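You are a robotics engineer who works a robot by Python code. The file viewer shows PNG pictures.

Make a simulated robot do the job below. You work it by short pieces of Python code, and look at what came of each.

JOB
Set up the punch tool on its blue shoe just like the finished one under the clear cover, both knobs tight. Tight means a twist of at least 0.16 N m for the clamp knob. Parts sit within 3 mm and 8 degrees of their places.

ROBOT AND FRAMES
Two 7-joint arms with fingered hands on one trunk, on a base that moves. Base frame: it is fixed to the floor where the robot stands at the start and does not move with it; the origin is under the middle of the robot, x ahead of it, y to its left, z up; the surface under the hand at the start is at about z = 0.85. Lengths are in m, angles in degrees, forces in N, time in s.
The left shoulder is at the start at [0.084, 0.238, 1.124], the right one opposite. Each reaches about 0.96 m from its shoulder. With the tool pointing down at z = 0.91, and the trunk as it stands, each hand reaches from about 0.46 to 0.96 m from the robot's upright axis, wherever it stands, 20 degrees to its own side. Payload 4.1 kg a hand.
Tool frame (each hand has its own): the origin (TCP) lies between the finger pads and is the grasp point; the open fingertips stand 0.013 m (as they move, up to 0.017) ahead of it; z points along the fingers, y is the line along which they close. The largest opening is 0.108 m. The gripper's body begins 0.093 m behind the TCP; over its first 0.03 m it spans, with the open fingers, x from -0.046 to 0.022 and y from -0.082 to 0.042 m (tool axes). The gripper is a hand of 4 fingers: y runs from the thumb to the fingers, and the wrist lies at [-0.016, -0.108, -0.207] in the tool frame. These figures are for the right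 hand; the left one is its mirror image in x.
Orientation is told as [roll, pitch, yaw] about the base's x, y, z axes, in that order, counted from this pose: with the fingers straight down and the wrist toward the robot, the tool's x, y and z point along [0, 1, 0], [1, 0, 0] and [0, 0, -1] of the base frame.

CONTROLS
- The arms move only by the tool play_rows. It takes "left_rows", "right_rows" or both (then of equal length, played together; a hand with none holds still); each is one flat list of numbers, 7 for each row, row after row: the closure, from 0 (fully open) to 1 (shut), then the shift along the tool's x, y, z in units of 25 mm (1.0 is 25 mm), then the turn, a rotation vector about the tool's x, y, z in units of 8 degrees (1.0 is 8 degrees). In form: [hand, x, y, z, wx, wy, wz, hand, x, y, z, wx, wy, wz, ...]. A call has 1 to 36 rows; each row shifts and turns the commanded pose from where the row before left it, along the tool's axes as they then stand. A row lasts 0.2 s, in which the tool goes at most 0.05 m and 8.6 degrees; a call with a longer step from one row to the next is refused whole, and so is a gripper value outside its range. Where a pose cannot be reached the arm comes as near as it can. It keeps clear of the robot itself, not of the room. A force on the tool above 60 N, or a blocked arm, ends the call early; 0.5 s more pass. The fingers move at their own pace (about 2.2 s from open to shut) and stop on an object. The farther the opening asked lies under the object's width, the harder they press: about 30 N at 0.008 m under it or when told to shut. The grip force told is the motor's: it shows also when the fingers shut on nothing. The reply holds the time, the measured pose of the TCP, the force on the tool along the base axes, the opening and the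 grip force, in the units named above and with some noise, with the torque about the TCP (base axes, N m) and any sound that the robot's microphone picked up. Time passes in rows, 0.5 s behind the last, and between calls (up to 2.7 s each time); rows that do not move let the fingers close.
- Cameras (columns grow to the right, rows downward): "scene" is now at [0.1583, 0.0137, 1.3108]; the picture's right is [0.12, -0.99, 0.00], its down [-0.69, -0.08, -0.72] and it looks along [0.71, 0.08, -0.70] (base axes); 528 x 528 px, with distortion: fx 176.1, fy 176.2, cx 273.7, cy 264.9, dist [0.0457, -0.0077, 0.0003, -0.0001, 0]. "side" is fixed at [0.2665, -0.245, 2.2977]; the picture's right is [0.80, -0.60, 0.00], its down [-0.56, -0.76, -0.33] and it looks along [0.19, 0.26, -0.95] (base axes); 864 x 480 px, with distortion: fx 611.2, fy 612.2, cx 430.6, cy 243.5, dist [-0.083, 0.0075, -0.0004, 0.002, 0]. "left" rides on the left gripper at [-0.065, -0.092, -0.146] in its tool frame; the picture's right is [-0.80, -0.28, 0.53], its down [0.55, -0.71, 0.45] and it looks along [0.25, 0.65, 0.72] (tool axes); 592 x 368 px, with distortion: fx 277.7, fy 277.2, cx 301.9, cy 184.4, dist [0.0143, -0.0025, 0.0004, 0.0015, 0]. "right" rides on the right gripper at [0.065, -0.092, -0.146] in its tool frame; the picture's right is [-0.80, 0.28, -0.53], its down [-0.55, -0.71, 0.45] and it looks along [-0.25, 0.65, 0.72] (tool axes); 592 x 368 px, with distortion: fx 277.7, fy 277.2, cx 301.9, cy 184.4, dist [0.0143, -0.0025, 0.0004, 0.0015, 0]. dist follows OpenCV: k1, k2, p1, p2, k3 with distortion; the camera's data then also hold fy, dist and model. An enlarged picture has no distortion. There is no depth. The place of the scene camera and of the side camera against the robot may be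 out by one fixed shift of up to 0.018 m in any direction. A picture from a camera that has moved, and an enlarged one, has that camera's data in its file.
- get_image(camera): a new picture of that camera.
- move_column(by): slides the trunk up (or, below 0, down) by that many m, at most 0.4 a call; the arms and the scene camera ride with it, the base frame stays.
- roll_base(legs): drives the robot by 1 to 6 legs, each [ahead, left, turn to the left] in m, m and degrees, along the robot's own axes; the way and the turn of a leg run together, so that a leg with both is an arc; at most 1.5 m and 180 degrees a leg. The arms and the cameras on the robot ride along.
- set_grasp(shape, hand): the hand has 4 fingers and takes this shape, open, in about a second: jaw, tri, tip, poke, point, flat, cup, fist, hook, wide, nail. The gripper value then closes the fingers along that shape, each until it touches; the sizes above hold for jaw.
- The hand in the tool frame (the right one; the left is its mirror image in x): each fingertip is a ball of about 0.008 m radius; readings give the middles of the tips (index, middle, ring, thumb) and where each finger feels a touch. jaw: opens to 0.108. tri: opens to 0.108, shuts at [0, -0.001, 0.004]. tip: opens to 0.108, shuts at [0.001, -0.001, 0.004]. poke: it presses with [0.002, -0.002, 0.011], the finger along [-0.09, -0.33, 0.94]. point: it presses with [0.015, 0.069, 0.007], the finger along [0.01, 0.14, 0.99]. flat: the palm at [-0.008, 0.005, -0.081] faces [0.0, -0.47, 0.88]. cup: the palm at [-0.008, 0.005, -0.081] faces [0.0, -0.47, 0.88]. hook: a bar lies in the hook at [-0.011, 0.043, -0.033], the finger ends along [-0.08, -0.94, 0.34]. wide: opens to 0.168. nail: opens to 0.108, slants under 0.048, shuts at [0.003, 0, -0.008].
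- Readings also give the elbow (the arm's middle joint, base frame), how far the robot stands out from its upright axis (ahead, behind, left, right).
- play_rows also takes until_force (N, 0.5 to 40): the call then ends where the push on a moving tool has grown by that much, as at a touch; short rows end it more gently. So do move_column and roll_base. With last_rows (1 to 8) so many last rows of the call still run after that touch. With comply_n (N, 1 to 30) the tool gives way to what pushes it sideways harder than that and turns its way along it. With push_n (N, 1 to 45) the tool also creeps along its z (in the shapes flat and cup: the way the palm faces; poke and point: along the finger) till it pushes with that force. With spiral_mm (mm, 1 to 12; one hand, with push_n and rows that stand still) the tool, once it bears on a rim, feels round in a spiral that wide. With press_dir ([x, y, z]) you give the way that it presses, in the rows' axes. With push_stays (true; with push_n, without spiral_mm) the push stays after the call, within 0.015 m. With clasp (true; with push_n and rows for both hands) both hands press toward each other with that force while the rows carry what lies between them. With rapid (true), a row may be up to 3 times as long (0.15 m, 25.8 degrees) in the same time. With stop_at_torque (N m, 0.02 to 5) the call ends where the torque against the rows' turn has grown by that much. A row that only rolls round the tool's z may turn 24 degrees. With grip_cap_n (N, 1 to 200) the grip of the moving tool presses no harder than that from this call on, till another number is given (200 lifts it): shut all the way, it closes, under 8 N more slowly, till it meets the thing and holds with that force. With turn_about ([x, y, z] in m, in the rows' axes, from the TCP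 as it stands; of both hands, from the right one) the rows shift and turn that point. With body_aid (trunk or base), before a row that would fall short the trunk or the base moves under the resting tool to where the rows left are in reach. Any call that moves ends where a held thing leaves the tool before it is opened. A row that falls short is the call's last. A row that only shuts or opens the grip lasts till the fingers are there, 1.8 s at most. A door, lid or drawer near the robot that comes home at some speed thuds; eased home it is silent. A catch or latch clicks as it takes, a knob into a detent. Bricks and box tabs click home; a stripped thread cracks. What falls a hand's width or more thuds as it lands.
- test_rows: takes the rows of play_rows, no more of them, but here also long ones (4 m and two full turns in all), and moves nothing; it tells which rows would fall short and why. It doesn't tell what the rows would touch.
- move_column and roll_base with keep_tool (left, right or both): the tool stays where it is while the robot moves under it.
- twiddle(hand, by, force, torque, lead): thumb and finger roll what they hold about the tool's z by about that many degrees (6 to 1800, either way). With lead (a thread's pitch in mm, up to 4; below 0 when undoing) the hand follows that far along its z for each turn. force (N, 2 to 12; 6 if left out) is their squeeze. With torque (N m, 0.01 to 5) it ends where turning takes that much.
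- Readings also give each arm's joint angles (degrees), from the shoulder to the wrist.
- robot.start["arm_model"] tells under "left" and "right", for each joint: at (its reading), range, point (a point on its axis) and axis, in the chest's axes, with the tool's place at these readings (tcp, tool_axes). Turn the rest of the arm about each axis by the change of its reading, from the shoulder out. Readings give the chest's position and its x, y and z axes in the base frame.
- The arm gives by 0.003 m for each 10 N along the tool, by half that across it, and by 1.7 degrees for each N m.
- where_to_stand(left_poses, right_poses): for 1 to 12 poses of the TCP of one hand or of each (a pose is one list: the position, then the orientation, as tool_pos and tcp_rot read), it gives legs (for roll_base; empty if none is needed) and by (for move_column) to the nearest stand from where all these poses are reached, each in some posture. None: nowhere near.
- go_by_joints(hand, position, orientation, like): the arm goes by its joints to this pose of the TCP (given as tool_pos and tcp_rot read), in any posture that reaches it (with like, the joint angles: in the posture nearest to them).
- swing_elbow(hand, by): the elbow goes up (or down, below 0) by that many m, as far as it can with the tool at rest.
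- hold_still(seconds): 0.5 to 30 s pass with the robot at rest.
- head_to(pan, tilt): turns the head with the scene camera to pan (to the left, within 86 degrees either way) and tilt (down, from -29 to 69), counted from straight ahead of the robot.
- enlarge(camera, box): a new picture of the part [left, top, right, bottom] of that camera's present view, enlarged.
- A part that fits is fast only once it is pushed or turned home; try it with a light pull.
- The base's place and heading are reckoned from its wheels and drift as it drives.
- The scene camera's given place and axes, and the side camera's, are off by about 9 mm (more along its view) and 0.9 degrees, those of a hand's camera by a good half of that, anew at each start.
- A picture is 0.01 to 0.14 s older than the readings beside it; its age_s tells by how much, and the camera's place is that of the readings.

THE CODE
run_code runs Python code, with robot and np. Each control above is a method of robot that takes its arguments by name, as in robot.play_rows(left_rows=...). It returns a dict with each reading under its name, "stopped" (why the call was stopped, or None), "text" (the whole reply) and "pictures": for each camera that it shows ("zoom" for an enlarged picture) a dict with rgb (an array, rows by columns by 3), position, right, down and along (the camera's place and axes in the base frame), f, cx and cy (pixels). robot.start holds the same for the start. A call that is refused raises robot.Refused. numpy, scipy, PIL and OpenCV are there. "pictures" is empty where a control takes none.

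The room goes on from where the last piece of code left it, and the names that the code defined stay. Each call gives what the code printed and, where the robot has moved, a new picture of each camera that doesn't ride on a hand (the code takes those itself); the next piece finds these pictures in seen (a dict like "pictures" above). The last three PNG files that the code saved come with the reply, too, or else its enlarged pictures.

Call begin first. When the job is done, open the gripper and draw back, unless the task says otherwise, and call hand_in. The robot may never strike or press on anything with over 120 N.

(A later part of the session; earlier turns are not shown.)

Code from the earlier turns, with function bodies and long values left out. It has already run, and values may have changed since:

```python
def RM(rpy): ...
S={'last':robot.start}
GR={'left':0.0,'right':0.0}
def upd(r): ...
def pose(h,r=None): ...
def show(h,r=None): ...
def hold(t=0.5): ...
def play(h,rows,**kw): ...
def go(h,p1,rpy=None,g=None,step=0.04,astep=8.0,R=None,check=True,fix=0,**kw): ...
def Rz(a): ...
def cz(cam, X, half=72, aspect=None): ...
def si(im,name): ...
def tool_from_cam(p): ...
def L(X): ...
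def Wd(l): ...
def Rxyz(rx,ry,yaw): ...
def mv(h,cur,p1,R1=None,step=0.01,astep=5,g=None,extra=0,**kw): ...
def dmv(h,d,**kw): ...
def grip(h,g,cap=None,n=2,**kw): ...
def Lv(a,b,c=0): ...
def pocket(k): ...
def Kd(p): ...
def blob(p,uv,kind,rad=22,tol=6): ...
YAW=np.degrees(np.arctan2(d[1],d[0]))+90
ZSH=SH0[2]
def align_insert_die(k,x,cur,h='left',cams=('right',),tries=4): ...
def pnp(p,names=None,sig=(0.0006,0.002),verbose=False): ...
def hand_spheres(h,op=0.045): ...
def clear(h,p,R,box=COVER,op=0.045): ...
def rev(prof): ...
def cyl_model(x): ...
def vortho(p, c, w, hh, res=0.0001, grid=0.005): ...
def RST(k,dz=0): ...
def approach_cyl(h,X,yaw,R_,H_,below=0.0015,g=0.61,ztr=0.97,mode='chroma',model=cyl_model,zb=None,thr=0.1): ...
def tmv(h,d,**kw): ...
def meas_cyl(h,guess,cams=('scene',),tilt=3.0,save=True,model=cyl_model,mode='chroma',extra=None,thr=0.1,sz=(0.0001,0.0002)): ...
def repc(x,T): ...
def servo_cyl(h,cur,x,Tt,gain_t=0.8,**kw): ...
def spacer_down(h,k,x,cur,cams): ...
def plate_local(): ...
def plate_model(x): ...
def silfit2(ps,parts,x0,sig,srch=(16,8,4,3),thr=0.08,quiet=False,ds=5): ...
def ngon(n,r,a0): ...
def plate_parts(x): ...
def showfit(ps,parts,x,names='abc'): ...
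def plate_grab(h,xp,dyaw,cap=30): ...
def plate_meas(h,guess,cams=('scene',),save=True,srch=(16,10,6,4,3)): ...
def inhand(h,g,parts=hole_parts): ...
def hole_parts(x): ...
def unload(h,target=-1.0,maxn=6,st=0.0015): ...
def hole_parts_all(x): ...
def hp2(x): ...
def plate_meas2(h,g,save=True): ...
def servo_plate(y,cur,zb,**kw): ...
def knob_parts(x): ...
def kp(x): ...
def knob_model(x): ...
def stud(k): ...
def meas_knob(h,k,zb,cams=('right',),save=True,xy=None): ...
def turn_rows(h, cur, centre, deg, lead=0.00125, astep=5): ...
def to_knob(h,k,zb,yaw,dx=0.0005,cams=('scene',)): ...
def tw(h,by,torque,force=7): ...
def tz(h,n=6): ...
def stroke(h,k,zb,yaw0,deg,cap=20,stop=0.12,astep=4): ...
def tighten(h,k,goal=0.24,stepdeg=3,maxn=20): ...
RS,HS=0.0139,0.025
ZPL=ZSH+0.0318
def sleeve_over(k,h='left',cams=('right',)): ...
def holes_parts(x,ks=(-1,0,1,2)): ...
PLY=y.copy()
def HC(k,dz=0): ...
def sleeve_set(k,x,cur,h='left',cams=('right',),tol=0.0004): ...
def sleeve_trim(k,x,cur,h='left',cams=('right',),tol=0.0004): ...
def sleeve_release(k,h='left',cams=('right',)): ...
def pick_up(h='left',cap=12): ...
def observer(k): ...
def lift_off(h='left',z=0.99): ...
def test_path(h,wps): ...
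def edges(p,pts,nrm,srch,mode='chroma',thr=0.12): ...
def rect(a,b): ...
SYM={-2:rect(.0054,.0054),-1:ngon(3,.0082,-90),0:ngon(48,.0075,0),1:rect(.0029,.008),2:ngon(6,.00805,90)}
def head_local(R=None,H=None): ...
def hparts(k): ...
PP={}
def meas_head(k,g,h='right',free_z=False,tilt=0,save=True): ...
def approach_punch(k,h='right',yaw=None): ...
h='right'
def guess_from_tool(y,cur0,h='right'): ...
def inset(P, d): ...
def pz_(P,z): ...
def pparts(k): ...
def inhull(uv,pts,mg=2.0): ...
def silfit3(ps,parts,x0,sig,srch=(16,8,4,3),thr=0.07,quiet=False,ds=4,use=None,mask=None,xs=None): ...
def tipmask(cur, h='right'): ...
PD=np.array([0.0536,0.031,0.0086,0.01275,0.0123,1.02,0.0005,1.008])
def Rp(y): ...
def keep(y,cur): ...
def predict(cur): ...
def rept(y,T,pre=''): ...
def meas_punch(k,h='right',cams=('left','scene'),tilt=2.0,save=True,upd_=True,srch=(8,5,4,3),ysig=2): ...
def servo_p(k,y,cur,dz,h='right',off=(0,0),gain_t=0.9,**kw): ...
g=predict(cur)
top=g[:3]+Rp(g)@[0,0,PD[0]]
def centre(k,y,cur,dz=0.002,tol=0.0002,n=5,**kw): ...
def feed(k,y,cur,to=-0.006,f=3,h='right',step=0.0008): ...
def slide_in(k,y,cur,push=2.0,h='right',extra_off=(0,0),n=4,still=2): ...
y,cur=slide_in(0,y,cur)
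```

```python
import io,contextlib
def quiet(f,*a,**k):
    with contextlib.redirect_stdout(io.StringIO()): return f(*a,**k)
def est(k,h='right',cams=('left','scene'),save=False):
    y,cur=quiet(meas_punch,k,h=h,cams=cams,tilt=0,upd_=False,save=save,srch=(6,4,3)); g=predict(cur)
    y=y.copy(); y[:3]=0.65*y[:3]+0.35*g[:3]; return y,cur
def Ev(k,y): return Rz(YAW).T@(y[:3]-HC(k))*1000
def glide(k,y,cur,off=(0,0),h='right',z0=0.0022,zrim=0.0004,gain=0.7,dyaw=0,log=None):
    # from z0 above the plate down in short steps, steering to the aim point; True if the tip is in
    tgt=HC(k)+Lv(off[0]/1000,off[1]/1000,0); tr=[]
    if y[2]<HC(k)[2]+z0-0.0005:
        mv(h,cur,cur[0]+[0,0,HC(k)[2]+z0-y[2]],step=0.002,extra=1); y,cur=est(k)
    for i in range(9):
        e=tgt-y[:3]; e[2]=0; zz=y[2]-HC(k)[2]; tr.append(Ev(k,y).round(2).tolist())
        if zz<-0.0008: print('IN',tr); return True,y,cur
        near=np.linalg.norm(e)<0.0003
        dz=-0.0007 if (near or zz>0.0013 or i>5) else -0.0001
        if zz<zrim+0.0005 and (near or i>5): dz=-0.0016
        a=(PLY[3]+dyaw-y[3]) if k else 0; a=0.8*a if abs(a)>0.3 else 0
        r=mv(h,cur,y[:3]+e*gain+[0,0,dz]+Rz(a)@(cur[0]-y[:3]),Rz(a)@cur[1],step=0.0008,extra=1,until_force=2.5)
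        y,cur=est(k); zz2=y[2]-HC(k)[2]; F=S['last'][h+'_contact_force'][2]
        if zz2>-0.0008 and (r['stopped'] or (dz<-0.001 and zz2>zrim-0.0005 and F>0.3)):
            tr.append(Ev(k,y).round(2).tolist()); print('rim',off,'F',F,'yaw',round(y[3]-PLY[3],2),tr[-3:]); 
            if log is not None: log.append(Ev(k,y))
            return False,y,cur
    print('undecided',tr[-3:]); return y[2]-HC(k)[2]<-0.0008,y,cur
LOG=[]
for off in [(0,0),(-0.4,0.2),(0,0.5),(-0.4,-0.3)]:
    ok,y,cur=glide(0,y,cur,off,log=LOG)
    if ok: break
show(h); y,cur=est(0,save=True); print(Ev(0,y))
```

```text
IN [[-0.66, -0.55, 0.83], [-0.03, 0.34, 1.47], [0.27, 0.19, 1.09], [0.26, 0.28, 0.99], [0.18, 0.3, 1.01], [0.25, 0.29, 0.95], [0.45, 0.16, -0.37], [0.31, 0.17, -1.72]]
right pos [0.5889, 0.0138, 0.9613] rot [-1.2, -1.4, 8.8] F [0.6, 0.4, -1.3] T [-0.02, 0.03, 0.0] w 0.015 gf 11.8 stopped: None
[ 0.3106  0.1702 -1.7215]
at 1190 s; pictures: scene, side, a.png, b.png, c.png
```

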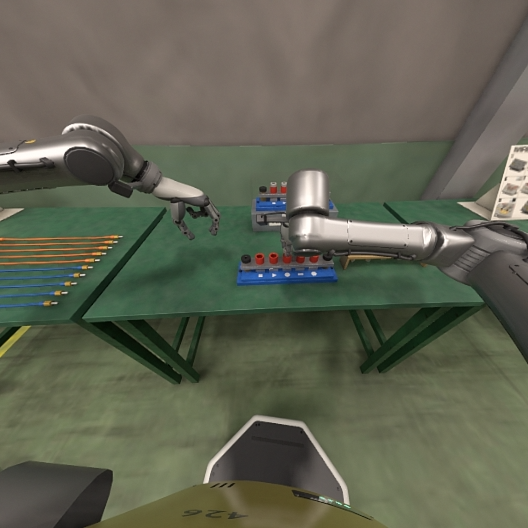

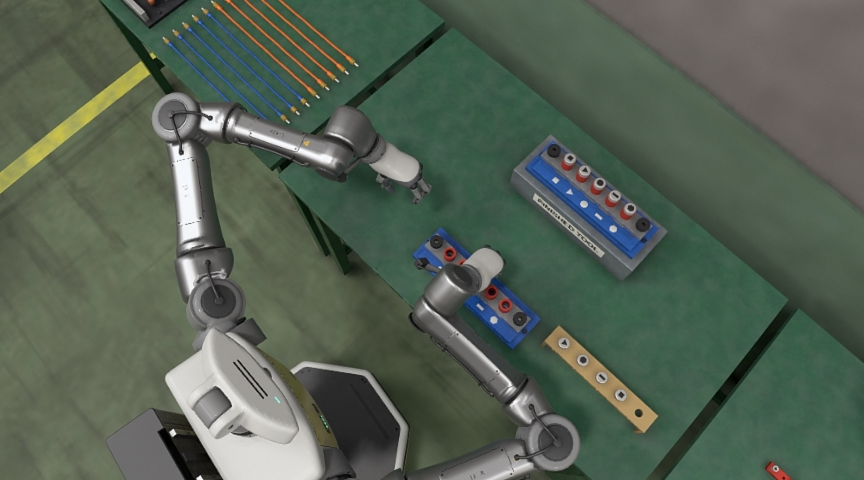

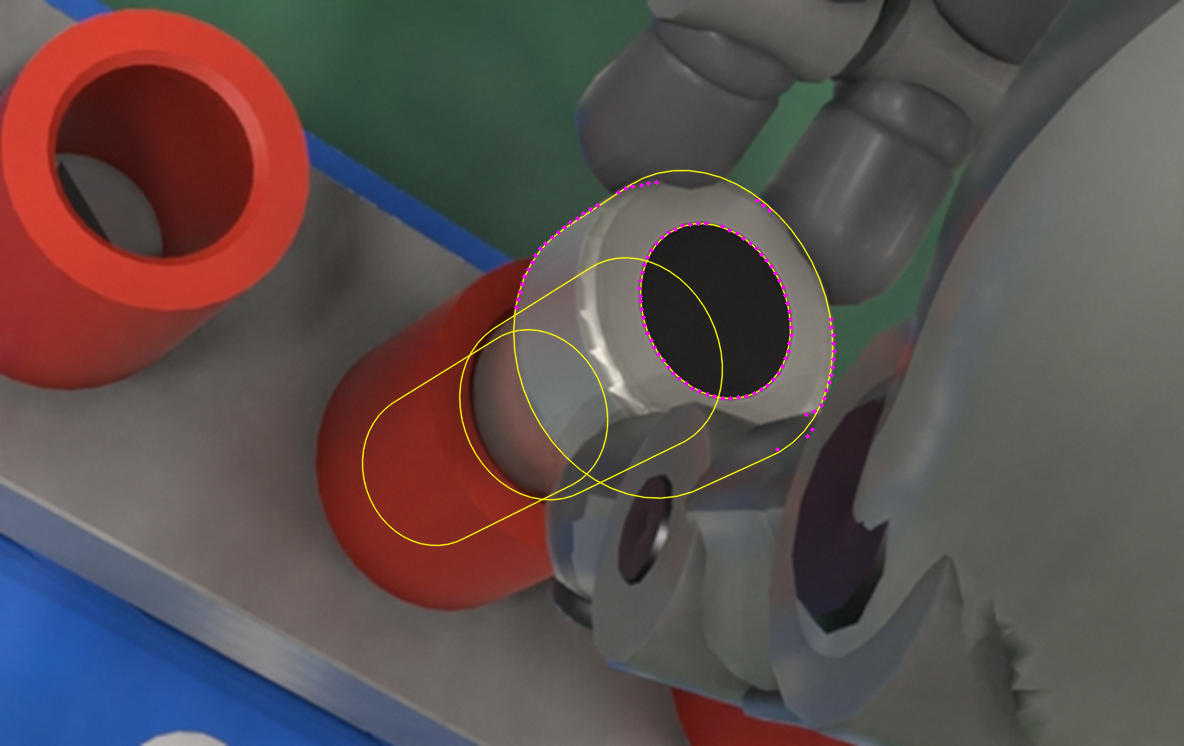

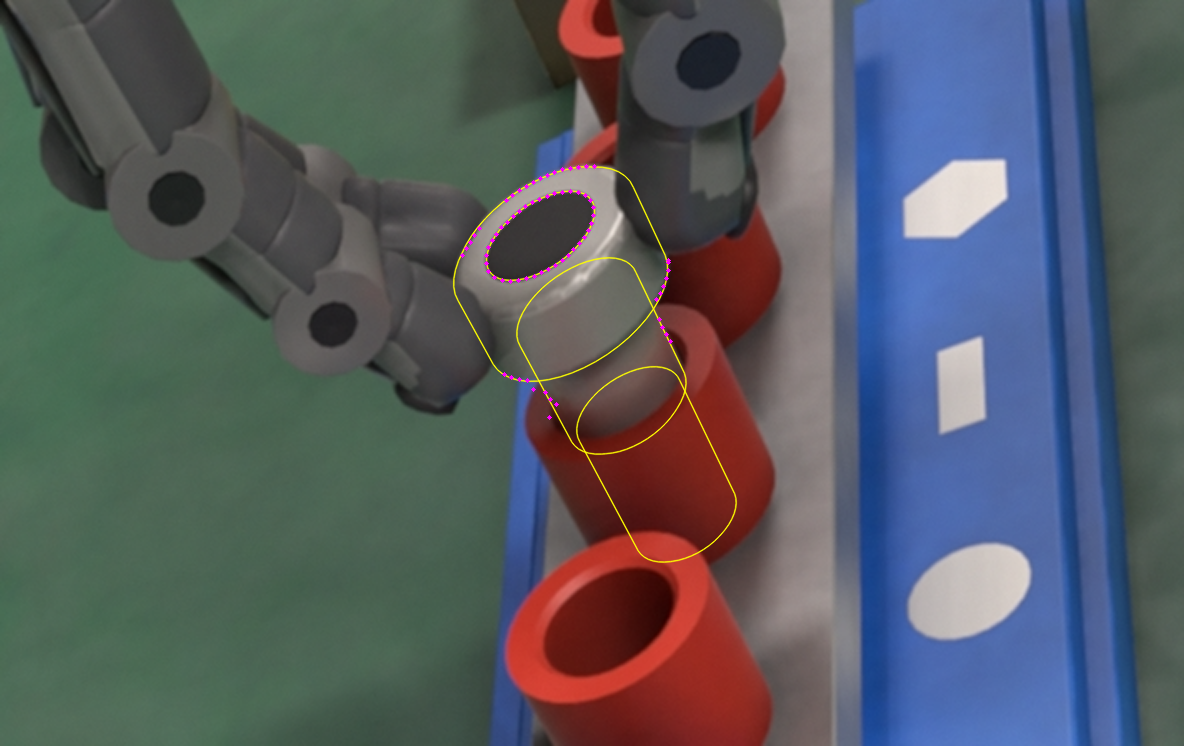

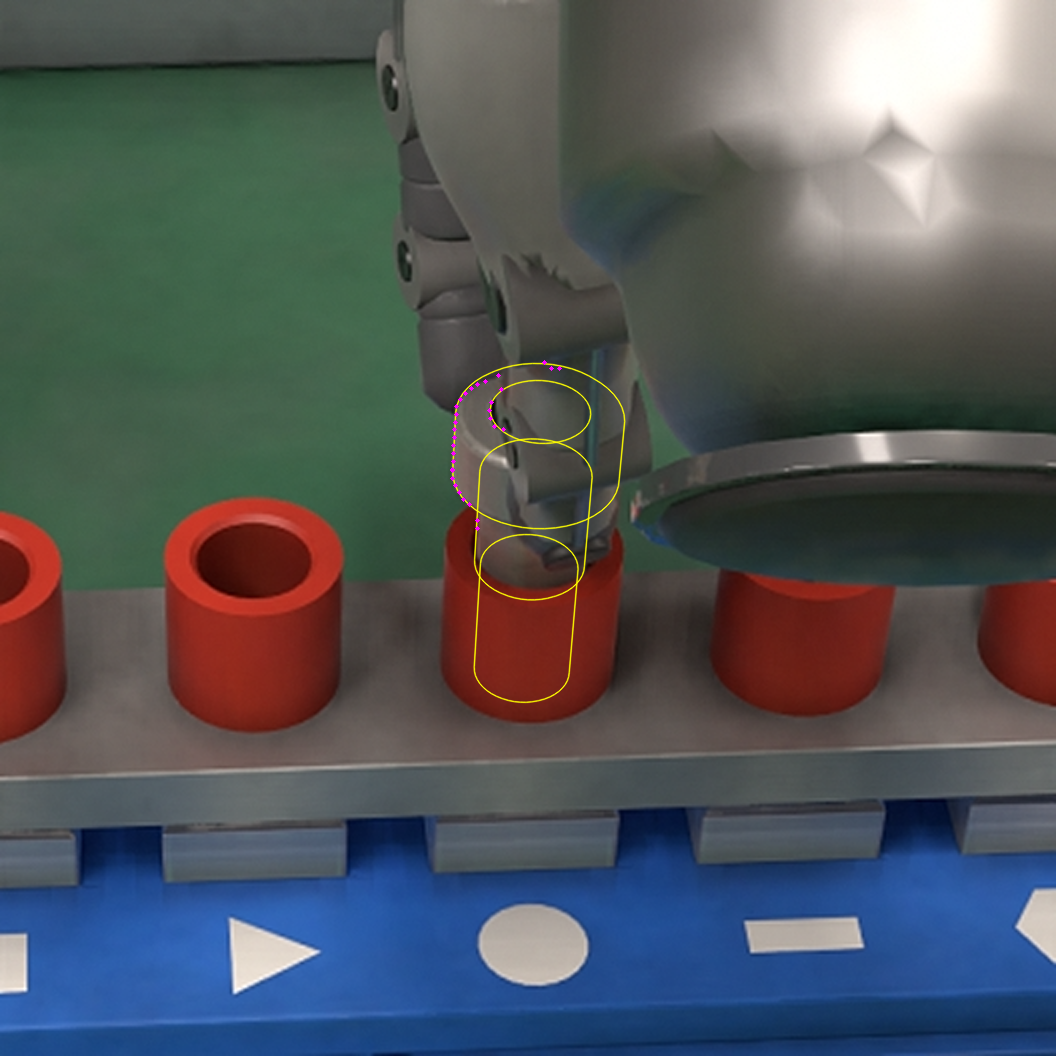

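```python
def seat(k,y,cur,h='right'):
    for to in (-0.008,-0.014,-0.018):
        e=HC(k)-y[:3]; e[2]=0
        r=mv(h,cur,cur[0]+0.5*e+[0,0,HC(k,to)[2]-y[2]],step=0.0012,until_force=3); show(h)
        y,cur=est(k,cams=('left',),save=True); print(Ev(k,y).round(2),'head top over shoe',round((y[2]+PD[0]-ZSH)*1000,2))
        if r['stopped']: break
    return y,cur
y,cur=seat(0,y,cur)
```

```text
right pos [0.5876, 0.0134, 0.9556] rot [-1.3, -1.5, 8.7] F [1.0, 0.6, -1.2] T [0.04, -0.03, -0.01] w 0.015 gf 12.1 stopped: None
[-1.38 -0.36 -8.19] head top over shoe 77.23
right pos [0.5892, 0.0129, 0.949] rot [-1.2, -1.4, 8.7] F [-0.4, -0.6, -1.8] T [-0.01, 0.01, -0.02] w 0.0151 gf 11.8 stopped: None
[ -0.25  -0.75 -14.08] head top over shoe 71.34
right pos [0.5898, 0.0131, 0.9461] rot [-1.3, -1.5, 8.8] F [-0.2, -0.3, 0.0] T [0.0, 0.02, 0.03] w 0.0161 gf 12.0 stopped: stopped in row 4 (right hand): the force on the tool changed by as much as was asked; the commanded pose now lies on the row's line, as far along as the tool got
[  0.04  -0.19 -16.4 ] head top over shoe 69.02
at 1195 s; pictures: scene, side, a.png, b.png
```

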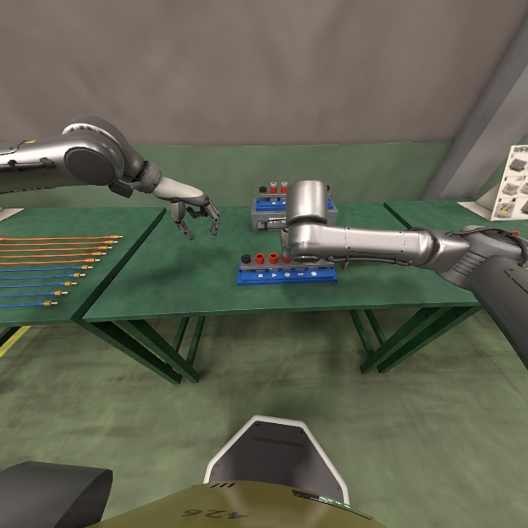

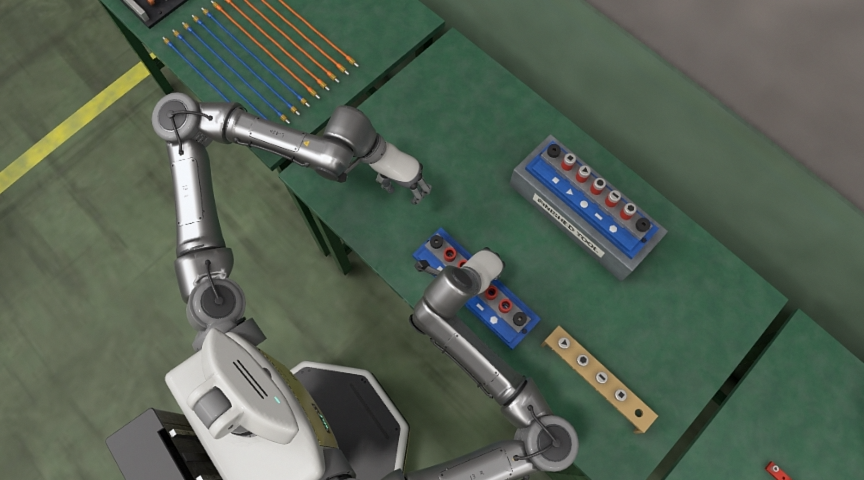

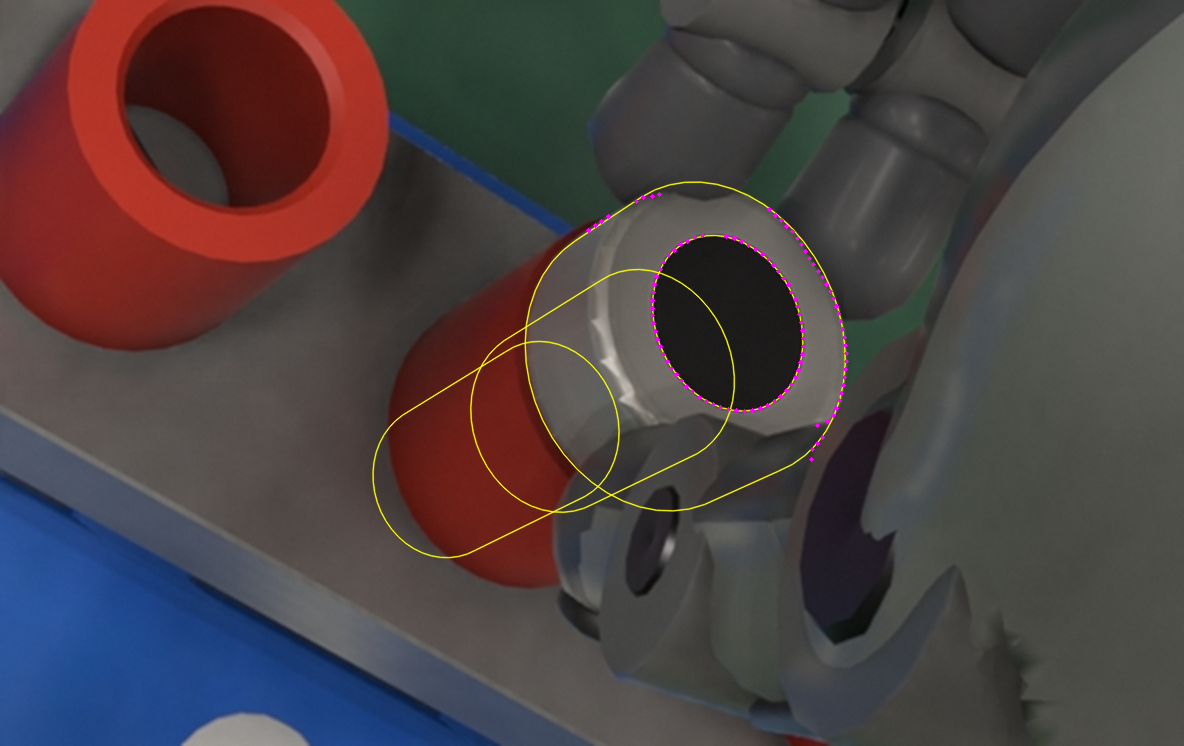

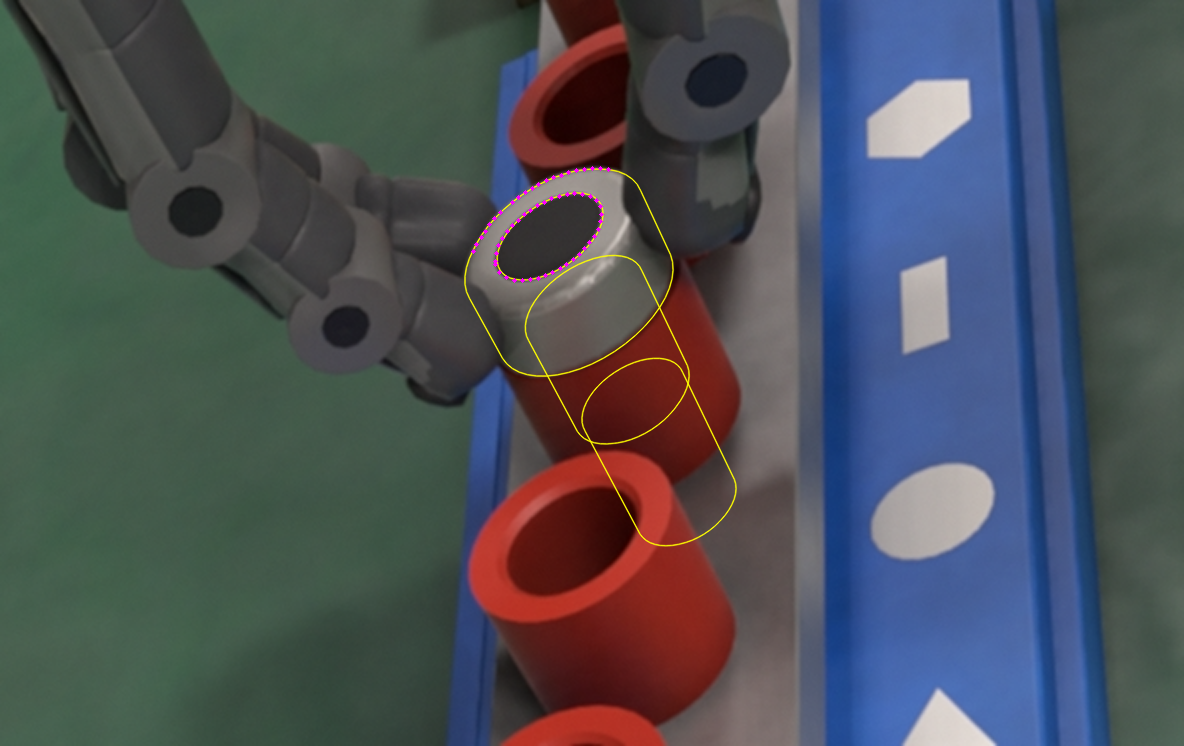

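```python
grip(h,0.66,n=3); show(h)
lift_off('right',z=1.0)
Rg=Rz(YAW)@RM([0,-1.0,0])
def approach_punch(k,h='right'):
    X=PP[k][:3]
    go(h,[X[0],X[1],1.0],R=Rg,g=0.69,step=0.035)
    go(h,X+[0,0,0.026],R=Rg,step=0.012,until_force=6)
    y,cur=meas_head(k,PP[k],save=False)
    if np.linalg.norm(y[:2]-X[:2])>0.006: raise RuntimeError('poor fit')
    o=Lv(0.002,0,0)
    mv(h,cur,y[:3]+[0,0,0.014]+o,Rg,step=0.004,until_force=4)
    y,cur=meas_head(k,y,save=False)
    r=mv(h,cur,y[:3]+[0,0,0.006]+o,Rg,step=0.003,until_force=4); print(r['stopped'])
    grip(h,0.71,n=1)
    y,cur=meas_head(k,y,save=False)
    r=mv(h,cur,y[:3]+[0,0,-0.003]+o,Rg,step=0.0008,until_force=3); print(bool(r['stopped'])); show(h); print(S['last'][h+'_touch'])
    y,cur=meas_head(k,y)
    return y,cur
y,cur=approach_punch(-2)
```

```text
right pos [0.59, 0.013, 0.946] rot [-1.3, -1.5, 8.8] F [-0.1, 0.2, 0.7] T [0.02, -0.02, -0.03] w 0.0375 gf 0.0 stopped: None
fit n [188] inl 124 med 0.59
top in tool [ 0.73 -1.62 25.95] yaw 2.68 tilt [0. 0.]
fit n [196] inl 133 med 0.59
top in tool [-0.5  -1.77 13.27] yaw -3.11 tilt [0. 0.]
None
fit n [201] inl 136 med 0.61
top in tool [ 1.11 -1.65  6.8 ] yaw -3.42 tilt [0. 0.]
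True
right pos [0.6803, -0.3817, 0.921] rot [0.1, -0.9, 8.5] F [-0.7, 0.4, 0.8] T [-0.04, 0.04, 0.01] w 0.0304 gf 0.0 stopped: stopped in row 11 (right hand): the force on the tool changed by as much as was asked; the commanded pose now lies on the row's line, as far along as the tool got
[None, [-0.0143, 0.0211, 0.0133], None, [-0.0065, -0.0262, 0.0123]]
fit n [210] inl 141 med 0.64
top in tool [ 0.17 -1.07  1.15] yaw -4.0 tilt [0. 0.]
at 1211 s; pictures: scene, side, a.png
```

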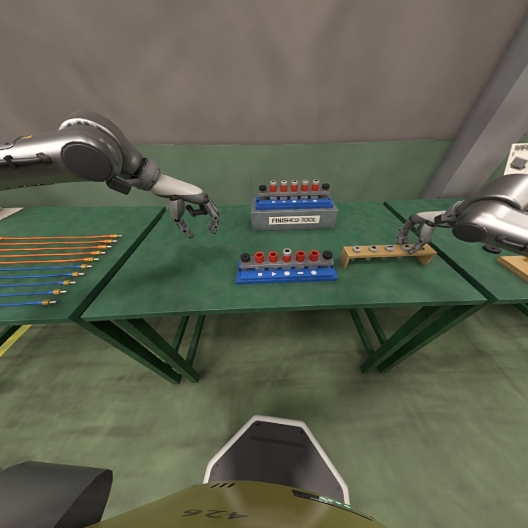

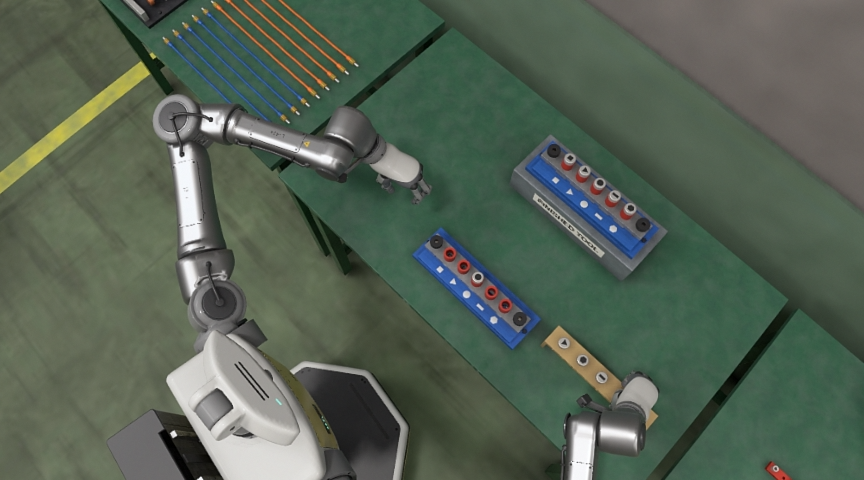

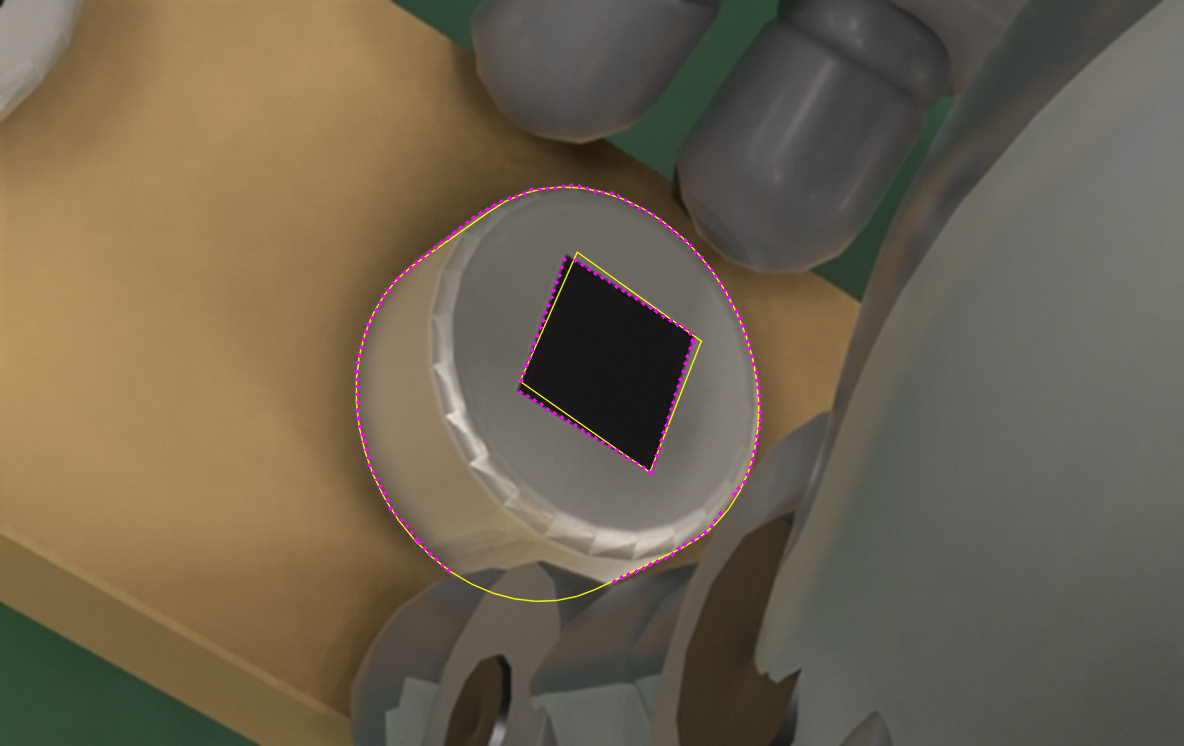

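```python
p=cz('right',y[:3]-[0,0,0.004],50)
def cal_parts(x):
    Rm=Rz(x[3]); R,H,c1,c2,ss,zs=x[4:10]
    return [(pz_(SYM[-2]*ss,zs)@Rm.T+x[:3],'dark'),(rev([(R,-H),(R,-c1),(R-c2,0)])@Rm.T+x[:3],'grey')]
g=np.r_[y[:3],YAW,0.0128,0.0121,0.001,0.001,1.0,0]
yc=silfit2([p],cal_parts,g,[.002,.002,0.0005,3,.0005,.001,.0007,.0007,.02,0],srch=(8,4,3),ds=3); showfit([p],cal_parts,yc)
print(L(yc[:3]),yc[3]-YAW,yc[4:8]*1000,yc[8:])
c_=tool_from_cam(p); print((c_[1].T@(yc[:3]-c_[0])*1000).round(2))
```

```text
fit n [333] inl 326 med 0.21
[ 0.0319 -0.4044  0.9204] -0.0874097957280302 [12.8658 11.509   1.1173  1.    ] [1.0059 0.    ]
[ 0.43 -1.36  1.14]
at 1211 s; pictures: a.png
```

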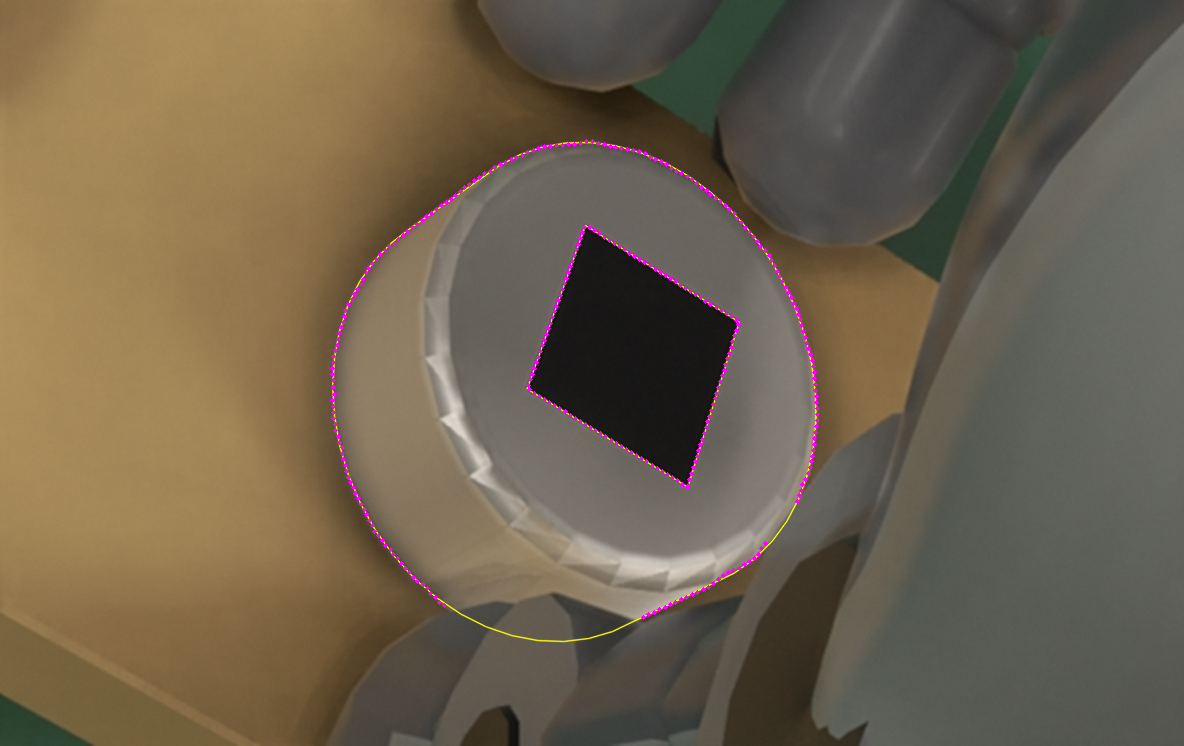

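```python
HR,HH,HCH=0.01287,0.0115,0.0011
PD=np.array([0.0538,0.031,0.0086,0.01285,0.0115,1.01,0.0005,1.006])
def pparts(k):
    def f(x): # tip x,y,z,yaw,rx,ry, sizes
        LT,L1,R1,R,H,sc,ch,ss=x[6:14]; Rm=Rxyz(x[4],x[5],0)@Rz(x[3]); P=SYM[k]*sc
        V=[(pz_(SYM[k]*ss,LT),'dark'),
           (rev([(R-0.0007,LT-H-0.0007),(R,LT-H),(R,LT-0.0011),(R-0.001,LT)]),'any'),
           (rev([(R1,LT-H),(R1,LT-L1+0.0007),(R1-0.0007,LT-L1)]),'any'),
           (np.vstack([pz_(P,LT-L1),pz_(P,ch),pz_(inset(P,ch),0)]),'any')]
        return [(v@Rm.T+x[:3],m) for v,m in V]
    return f
def take_punch(k,y,cur,h='right'):
    grip(h,1.0,cap=12); show(h); print(S['last'][h+'_touch'])
    dmv(h,[0,0,0.008],step=0.002); hold(2); print(S['last'][h+'_mean force'],S['last'][h+'_touch'],S['last'][h+'_gripper_width'],S['last'][h+'_gripper_force'])
    y1,cur1=meas_head(k,guess_from_tool(y,cur),free_z=True,tilt=2)
    t=cur1[1].T@(y1[:3]-cur1[0])
    if t[2]>0.0036 or S['last'][h+'_gripper_width']<0.012: raise RuntimeError('shallow hold')
    r=dmv(h,[0,0,0.05],step=0.003,until_force=4); print(r['stopped']); hold(1); show(h); print(S['last'][h+'_mean force'],S['last'][h+'_touch'])
    if r['stopped']: raise RuntimeError('bound in the rack')
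    g=np.r_[y1[:3]-[0,0,PD[0]],y1[3],0,0,PD]; keep(g,cur1)
    return y1,cur1
y,cur=meas_head(-2,np.r_[yc[:4],0,0,1,HR,HH],save=False)
y1,cur1=take_punch(-2,y,cur)
c=pose(h); si(cz('right',c[0]+[0,0,-0.025],76)['rgb'],'b.png'); si(vortho(cz('scene',c[0]+[0,0,-0.03],26),c[0]+[0,0,-0.035],0.07,0.08),'c.png')
```

```text
fit n [213] inl 204 med 0.24
top in tool [ 0.28 -1.17  1.47] yaw -0.14 tilt [0. 0.]
right pos [0.6806, -0.3812, 0.9223] rot [0.1, -1.0, 8.5] F [1.9, -0.9, 3.3] T [-0.01, 0.0, -0.02] w 0.019 gf 2.9 stopped: None
[[0.0061, 0.0125, 0.0099], [-0.0093, 0.009, 0.0085], None, [-0.0039, -0.0277, 0.0123]]
[0.03, 0.0, -0.98] [[0.0055, 0.0086, 0.0042], [-0.0063, 0.0075, 0.004], None, [0.0005, -0.0152, 0.003]] 0.0165 12.2
fit n [153] inl 144 med 0.2
top in tool [ 1.12 -4.16  0.93] yaw -1.41 tilt [-0.28 -0.44]
None
right pos [0.6815, -0.3813, 0.9811] rot [0.1, -1.0, 8.5] F [0.5, 0.0, -1.9] T [-0.06, -0.01, 0.03] w 0.0171 gf 11.6 stopped: None
[-0.07, 0.09, -0.94] [[0.007, 0.0079, 0.0037], [-0.0057, 0.0082, 0.0043], None, [0.0, -0.0168, 0.0023]]
at 1220 s; pictures: scene, side, a.png, b.png, c.png
```

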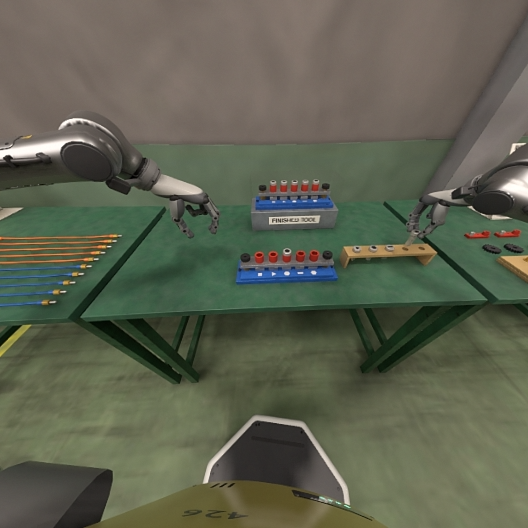

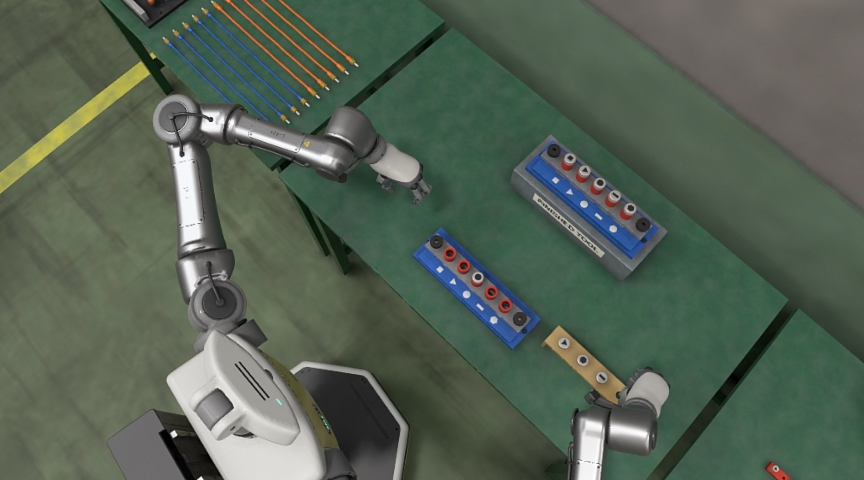

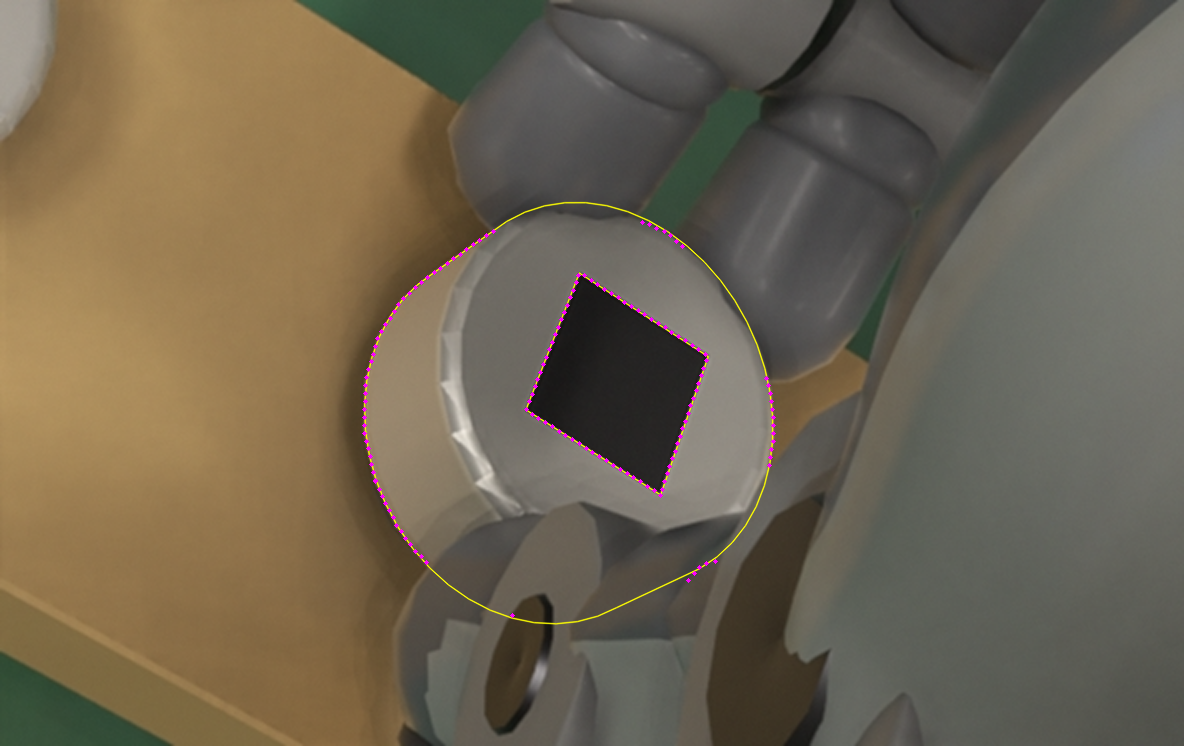

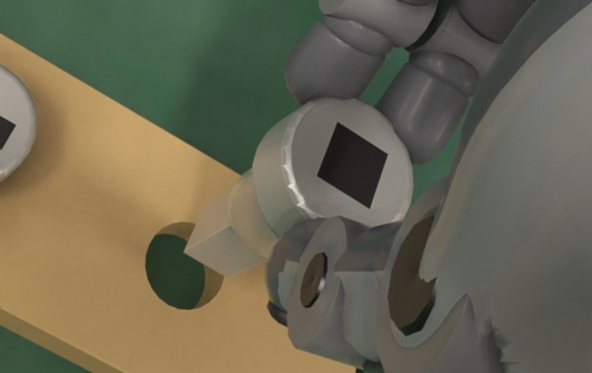

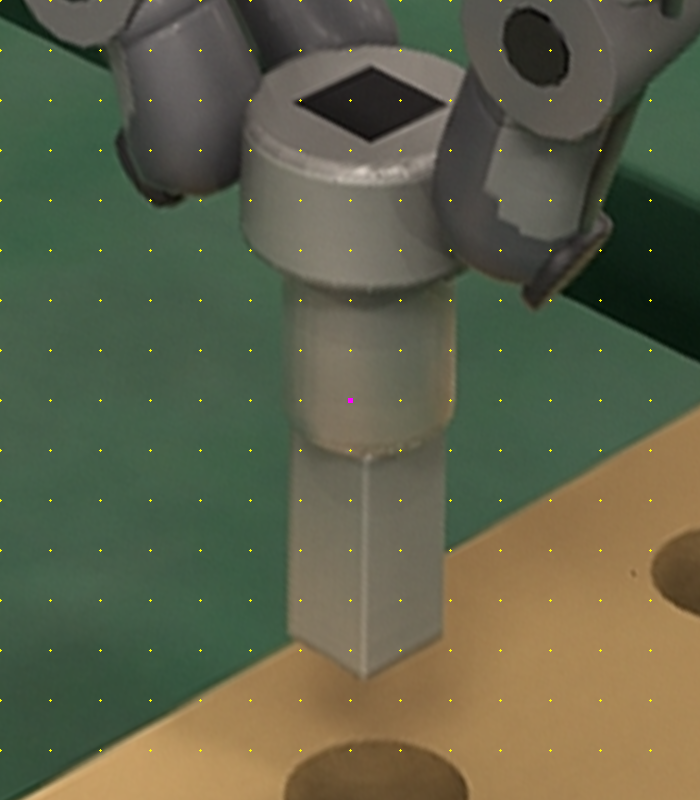

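```python
def left_obs(Yl): go('left',Wd([0.0,Yl,0])*[1,1,0]+[0,0,1.01],[0,0,-53],step=0.02)
def carry(k,h='right',Yl=None):
    c=pose(h); go(h,[c[0][0],c[0][1],1.02],step=0.012)
    if Yl is not None: left_obs(Yl)
    T=HC(k); c=pose(h)
    go(h,[T[0],T[1],1.02]+Lv(0.003,-0.001,0),R=Rg,step=0.025,astep=4)
    go(h,[T[0],T[1],1.004]+Lv(0.003,-0.001,0),R=Rg,step=0.008,astep=4,until_force=3); show(h); print(S['last'][h+'_touch'])
    y,cur=meas_punch(k,srch=(16,10,6,4,3),tilt=3,ysig=4,save=False)
    y,cur=meas_punch(k,tilt=3,ysig=4)
    return y,cur
def sizes(k,y,cur,h='right'):
    tm=tipmask(cur,h); mk=lambda p,i,pts,X: tm(p,i,pts,X)&(X[:,2]>ZPL+HS+0.0015)
    y2=silfit3(S['pps'],pparts(k),y,[.002,.002,.002,3 if k else 0,2,2,.002,.002,.0003,0,0,.04,0,0],srch=(6,4,3),mask=mk); rept(y2,HC(k),'free'); print(y2[6:]*1000)
    y3=silfit3(S['pps'],pparts(k),y2,[.002,.002,.002,3 if k else 0,0,0,0,0,0,0,0,0,0,0],srch=(4,3),mask=mk,use=[3]); rept(y3,HC(k),'profile only')
    return y2
y,cur=carry(-2,Yl=0.29); y2=sizes(-2,y,cur)
```

```text
right pos [0.5744, 0.1007, 1.0044] rot [0.1, -0.9, 8.6] F [-0.8, 0.6, 0.2] T [-0.02, 0.01, 0.01] w 0.0168 gf 11.8 stopped: None
[[0.0067, 0.0078, 0.0042], [-0.0058, 0.0079, 0.0044], None, [0.0006, -0.0158, 0.003]]
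fit n [163, 157, 68] inl 315 med 0.34
pred tip err [-2.9  -0.05 42.97] yaw -1.45 tilt [-0.03  0.08]
meas tip err [-1.09 -0.3  41.53] yaw -1.54 tilt [ 0.36 -0.91]
fit n [163, 156, 68] inl 314 med 0.33
pred tip err [-1.09 -0.3  41.53] yaw -1.54 tilt [ 0.36 -0.91]
meas tip err [-1.09 -0.3  41.53] yaw -1.53 tilt [ 0.36 -0.91]
fit n [160, 156, 68] inl 314 med 0.23
free tip err [-1.21 -0.22 41.95] yaw -1.39 tilt [ 0.46 -0.75]
[  53.3293   30.5776    8.6695   12.85     11.5    1017.0763    0.5    1006.    ]
fit n [43, 53, 36] inl 105 med 0.27
profile only tip err [-1.2  -0.24 41.92] yaw -1.64 tilt [ 0.46 -0.75]
at 1229 s; pictures: scene, side, a.png, b.png, c.png
```

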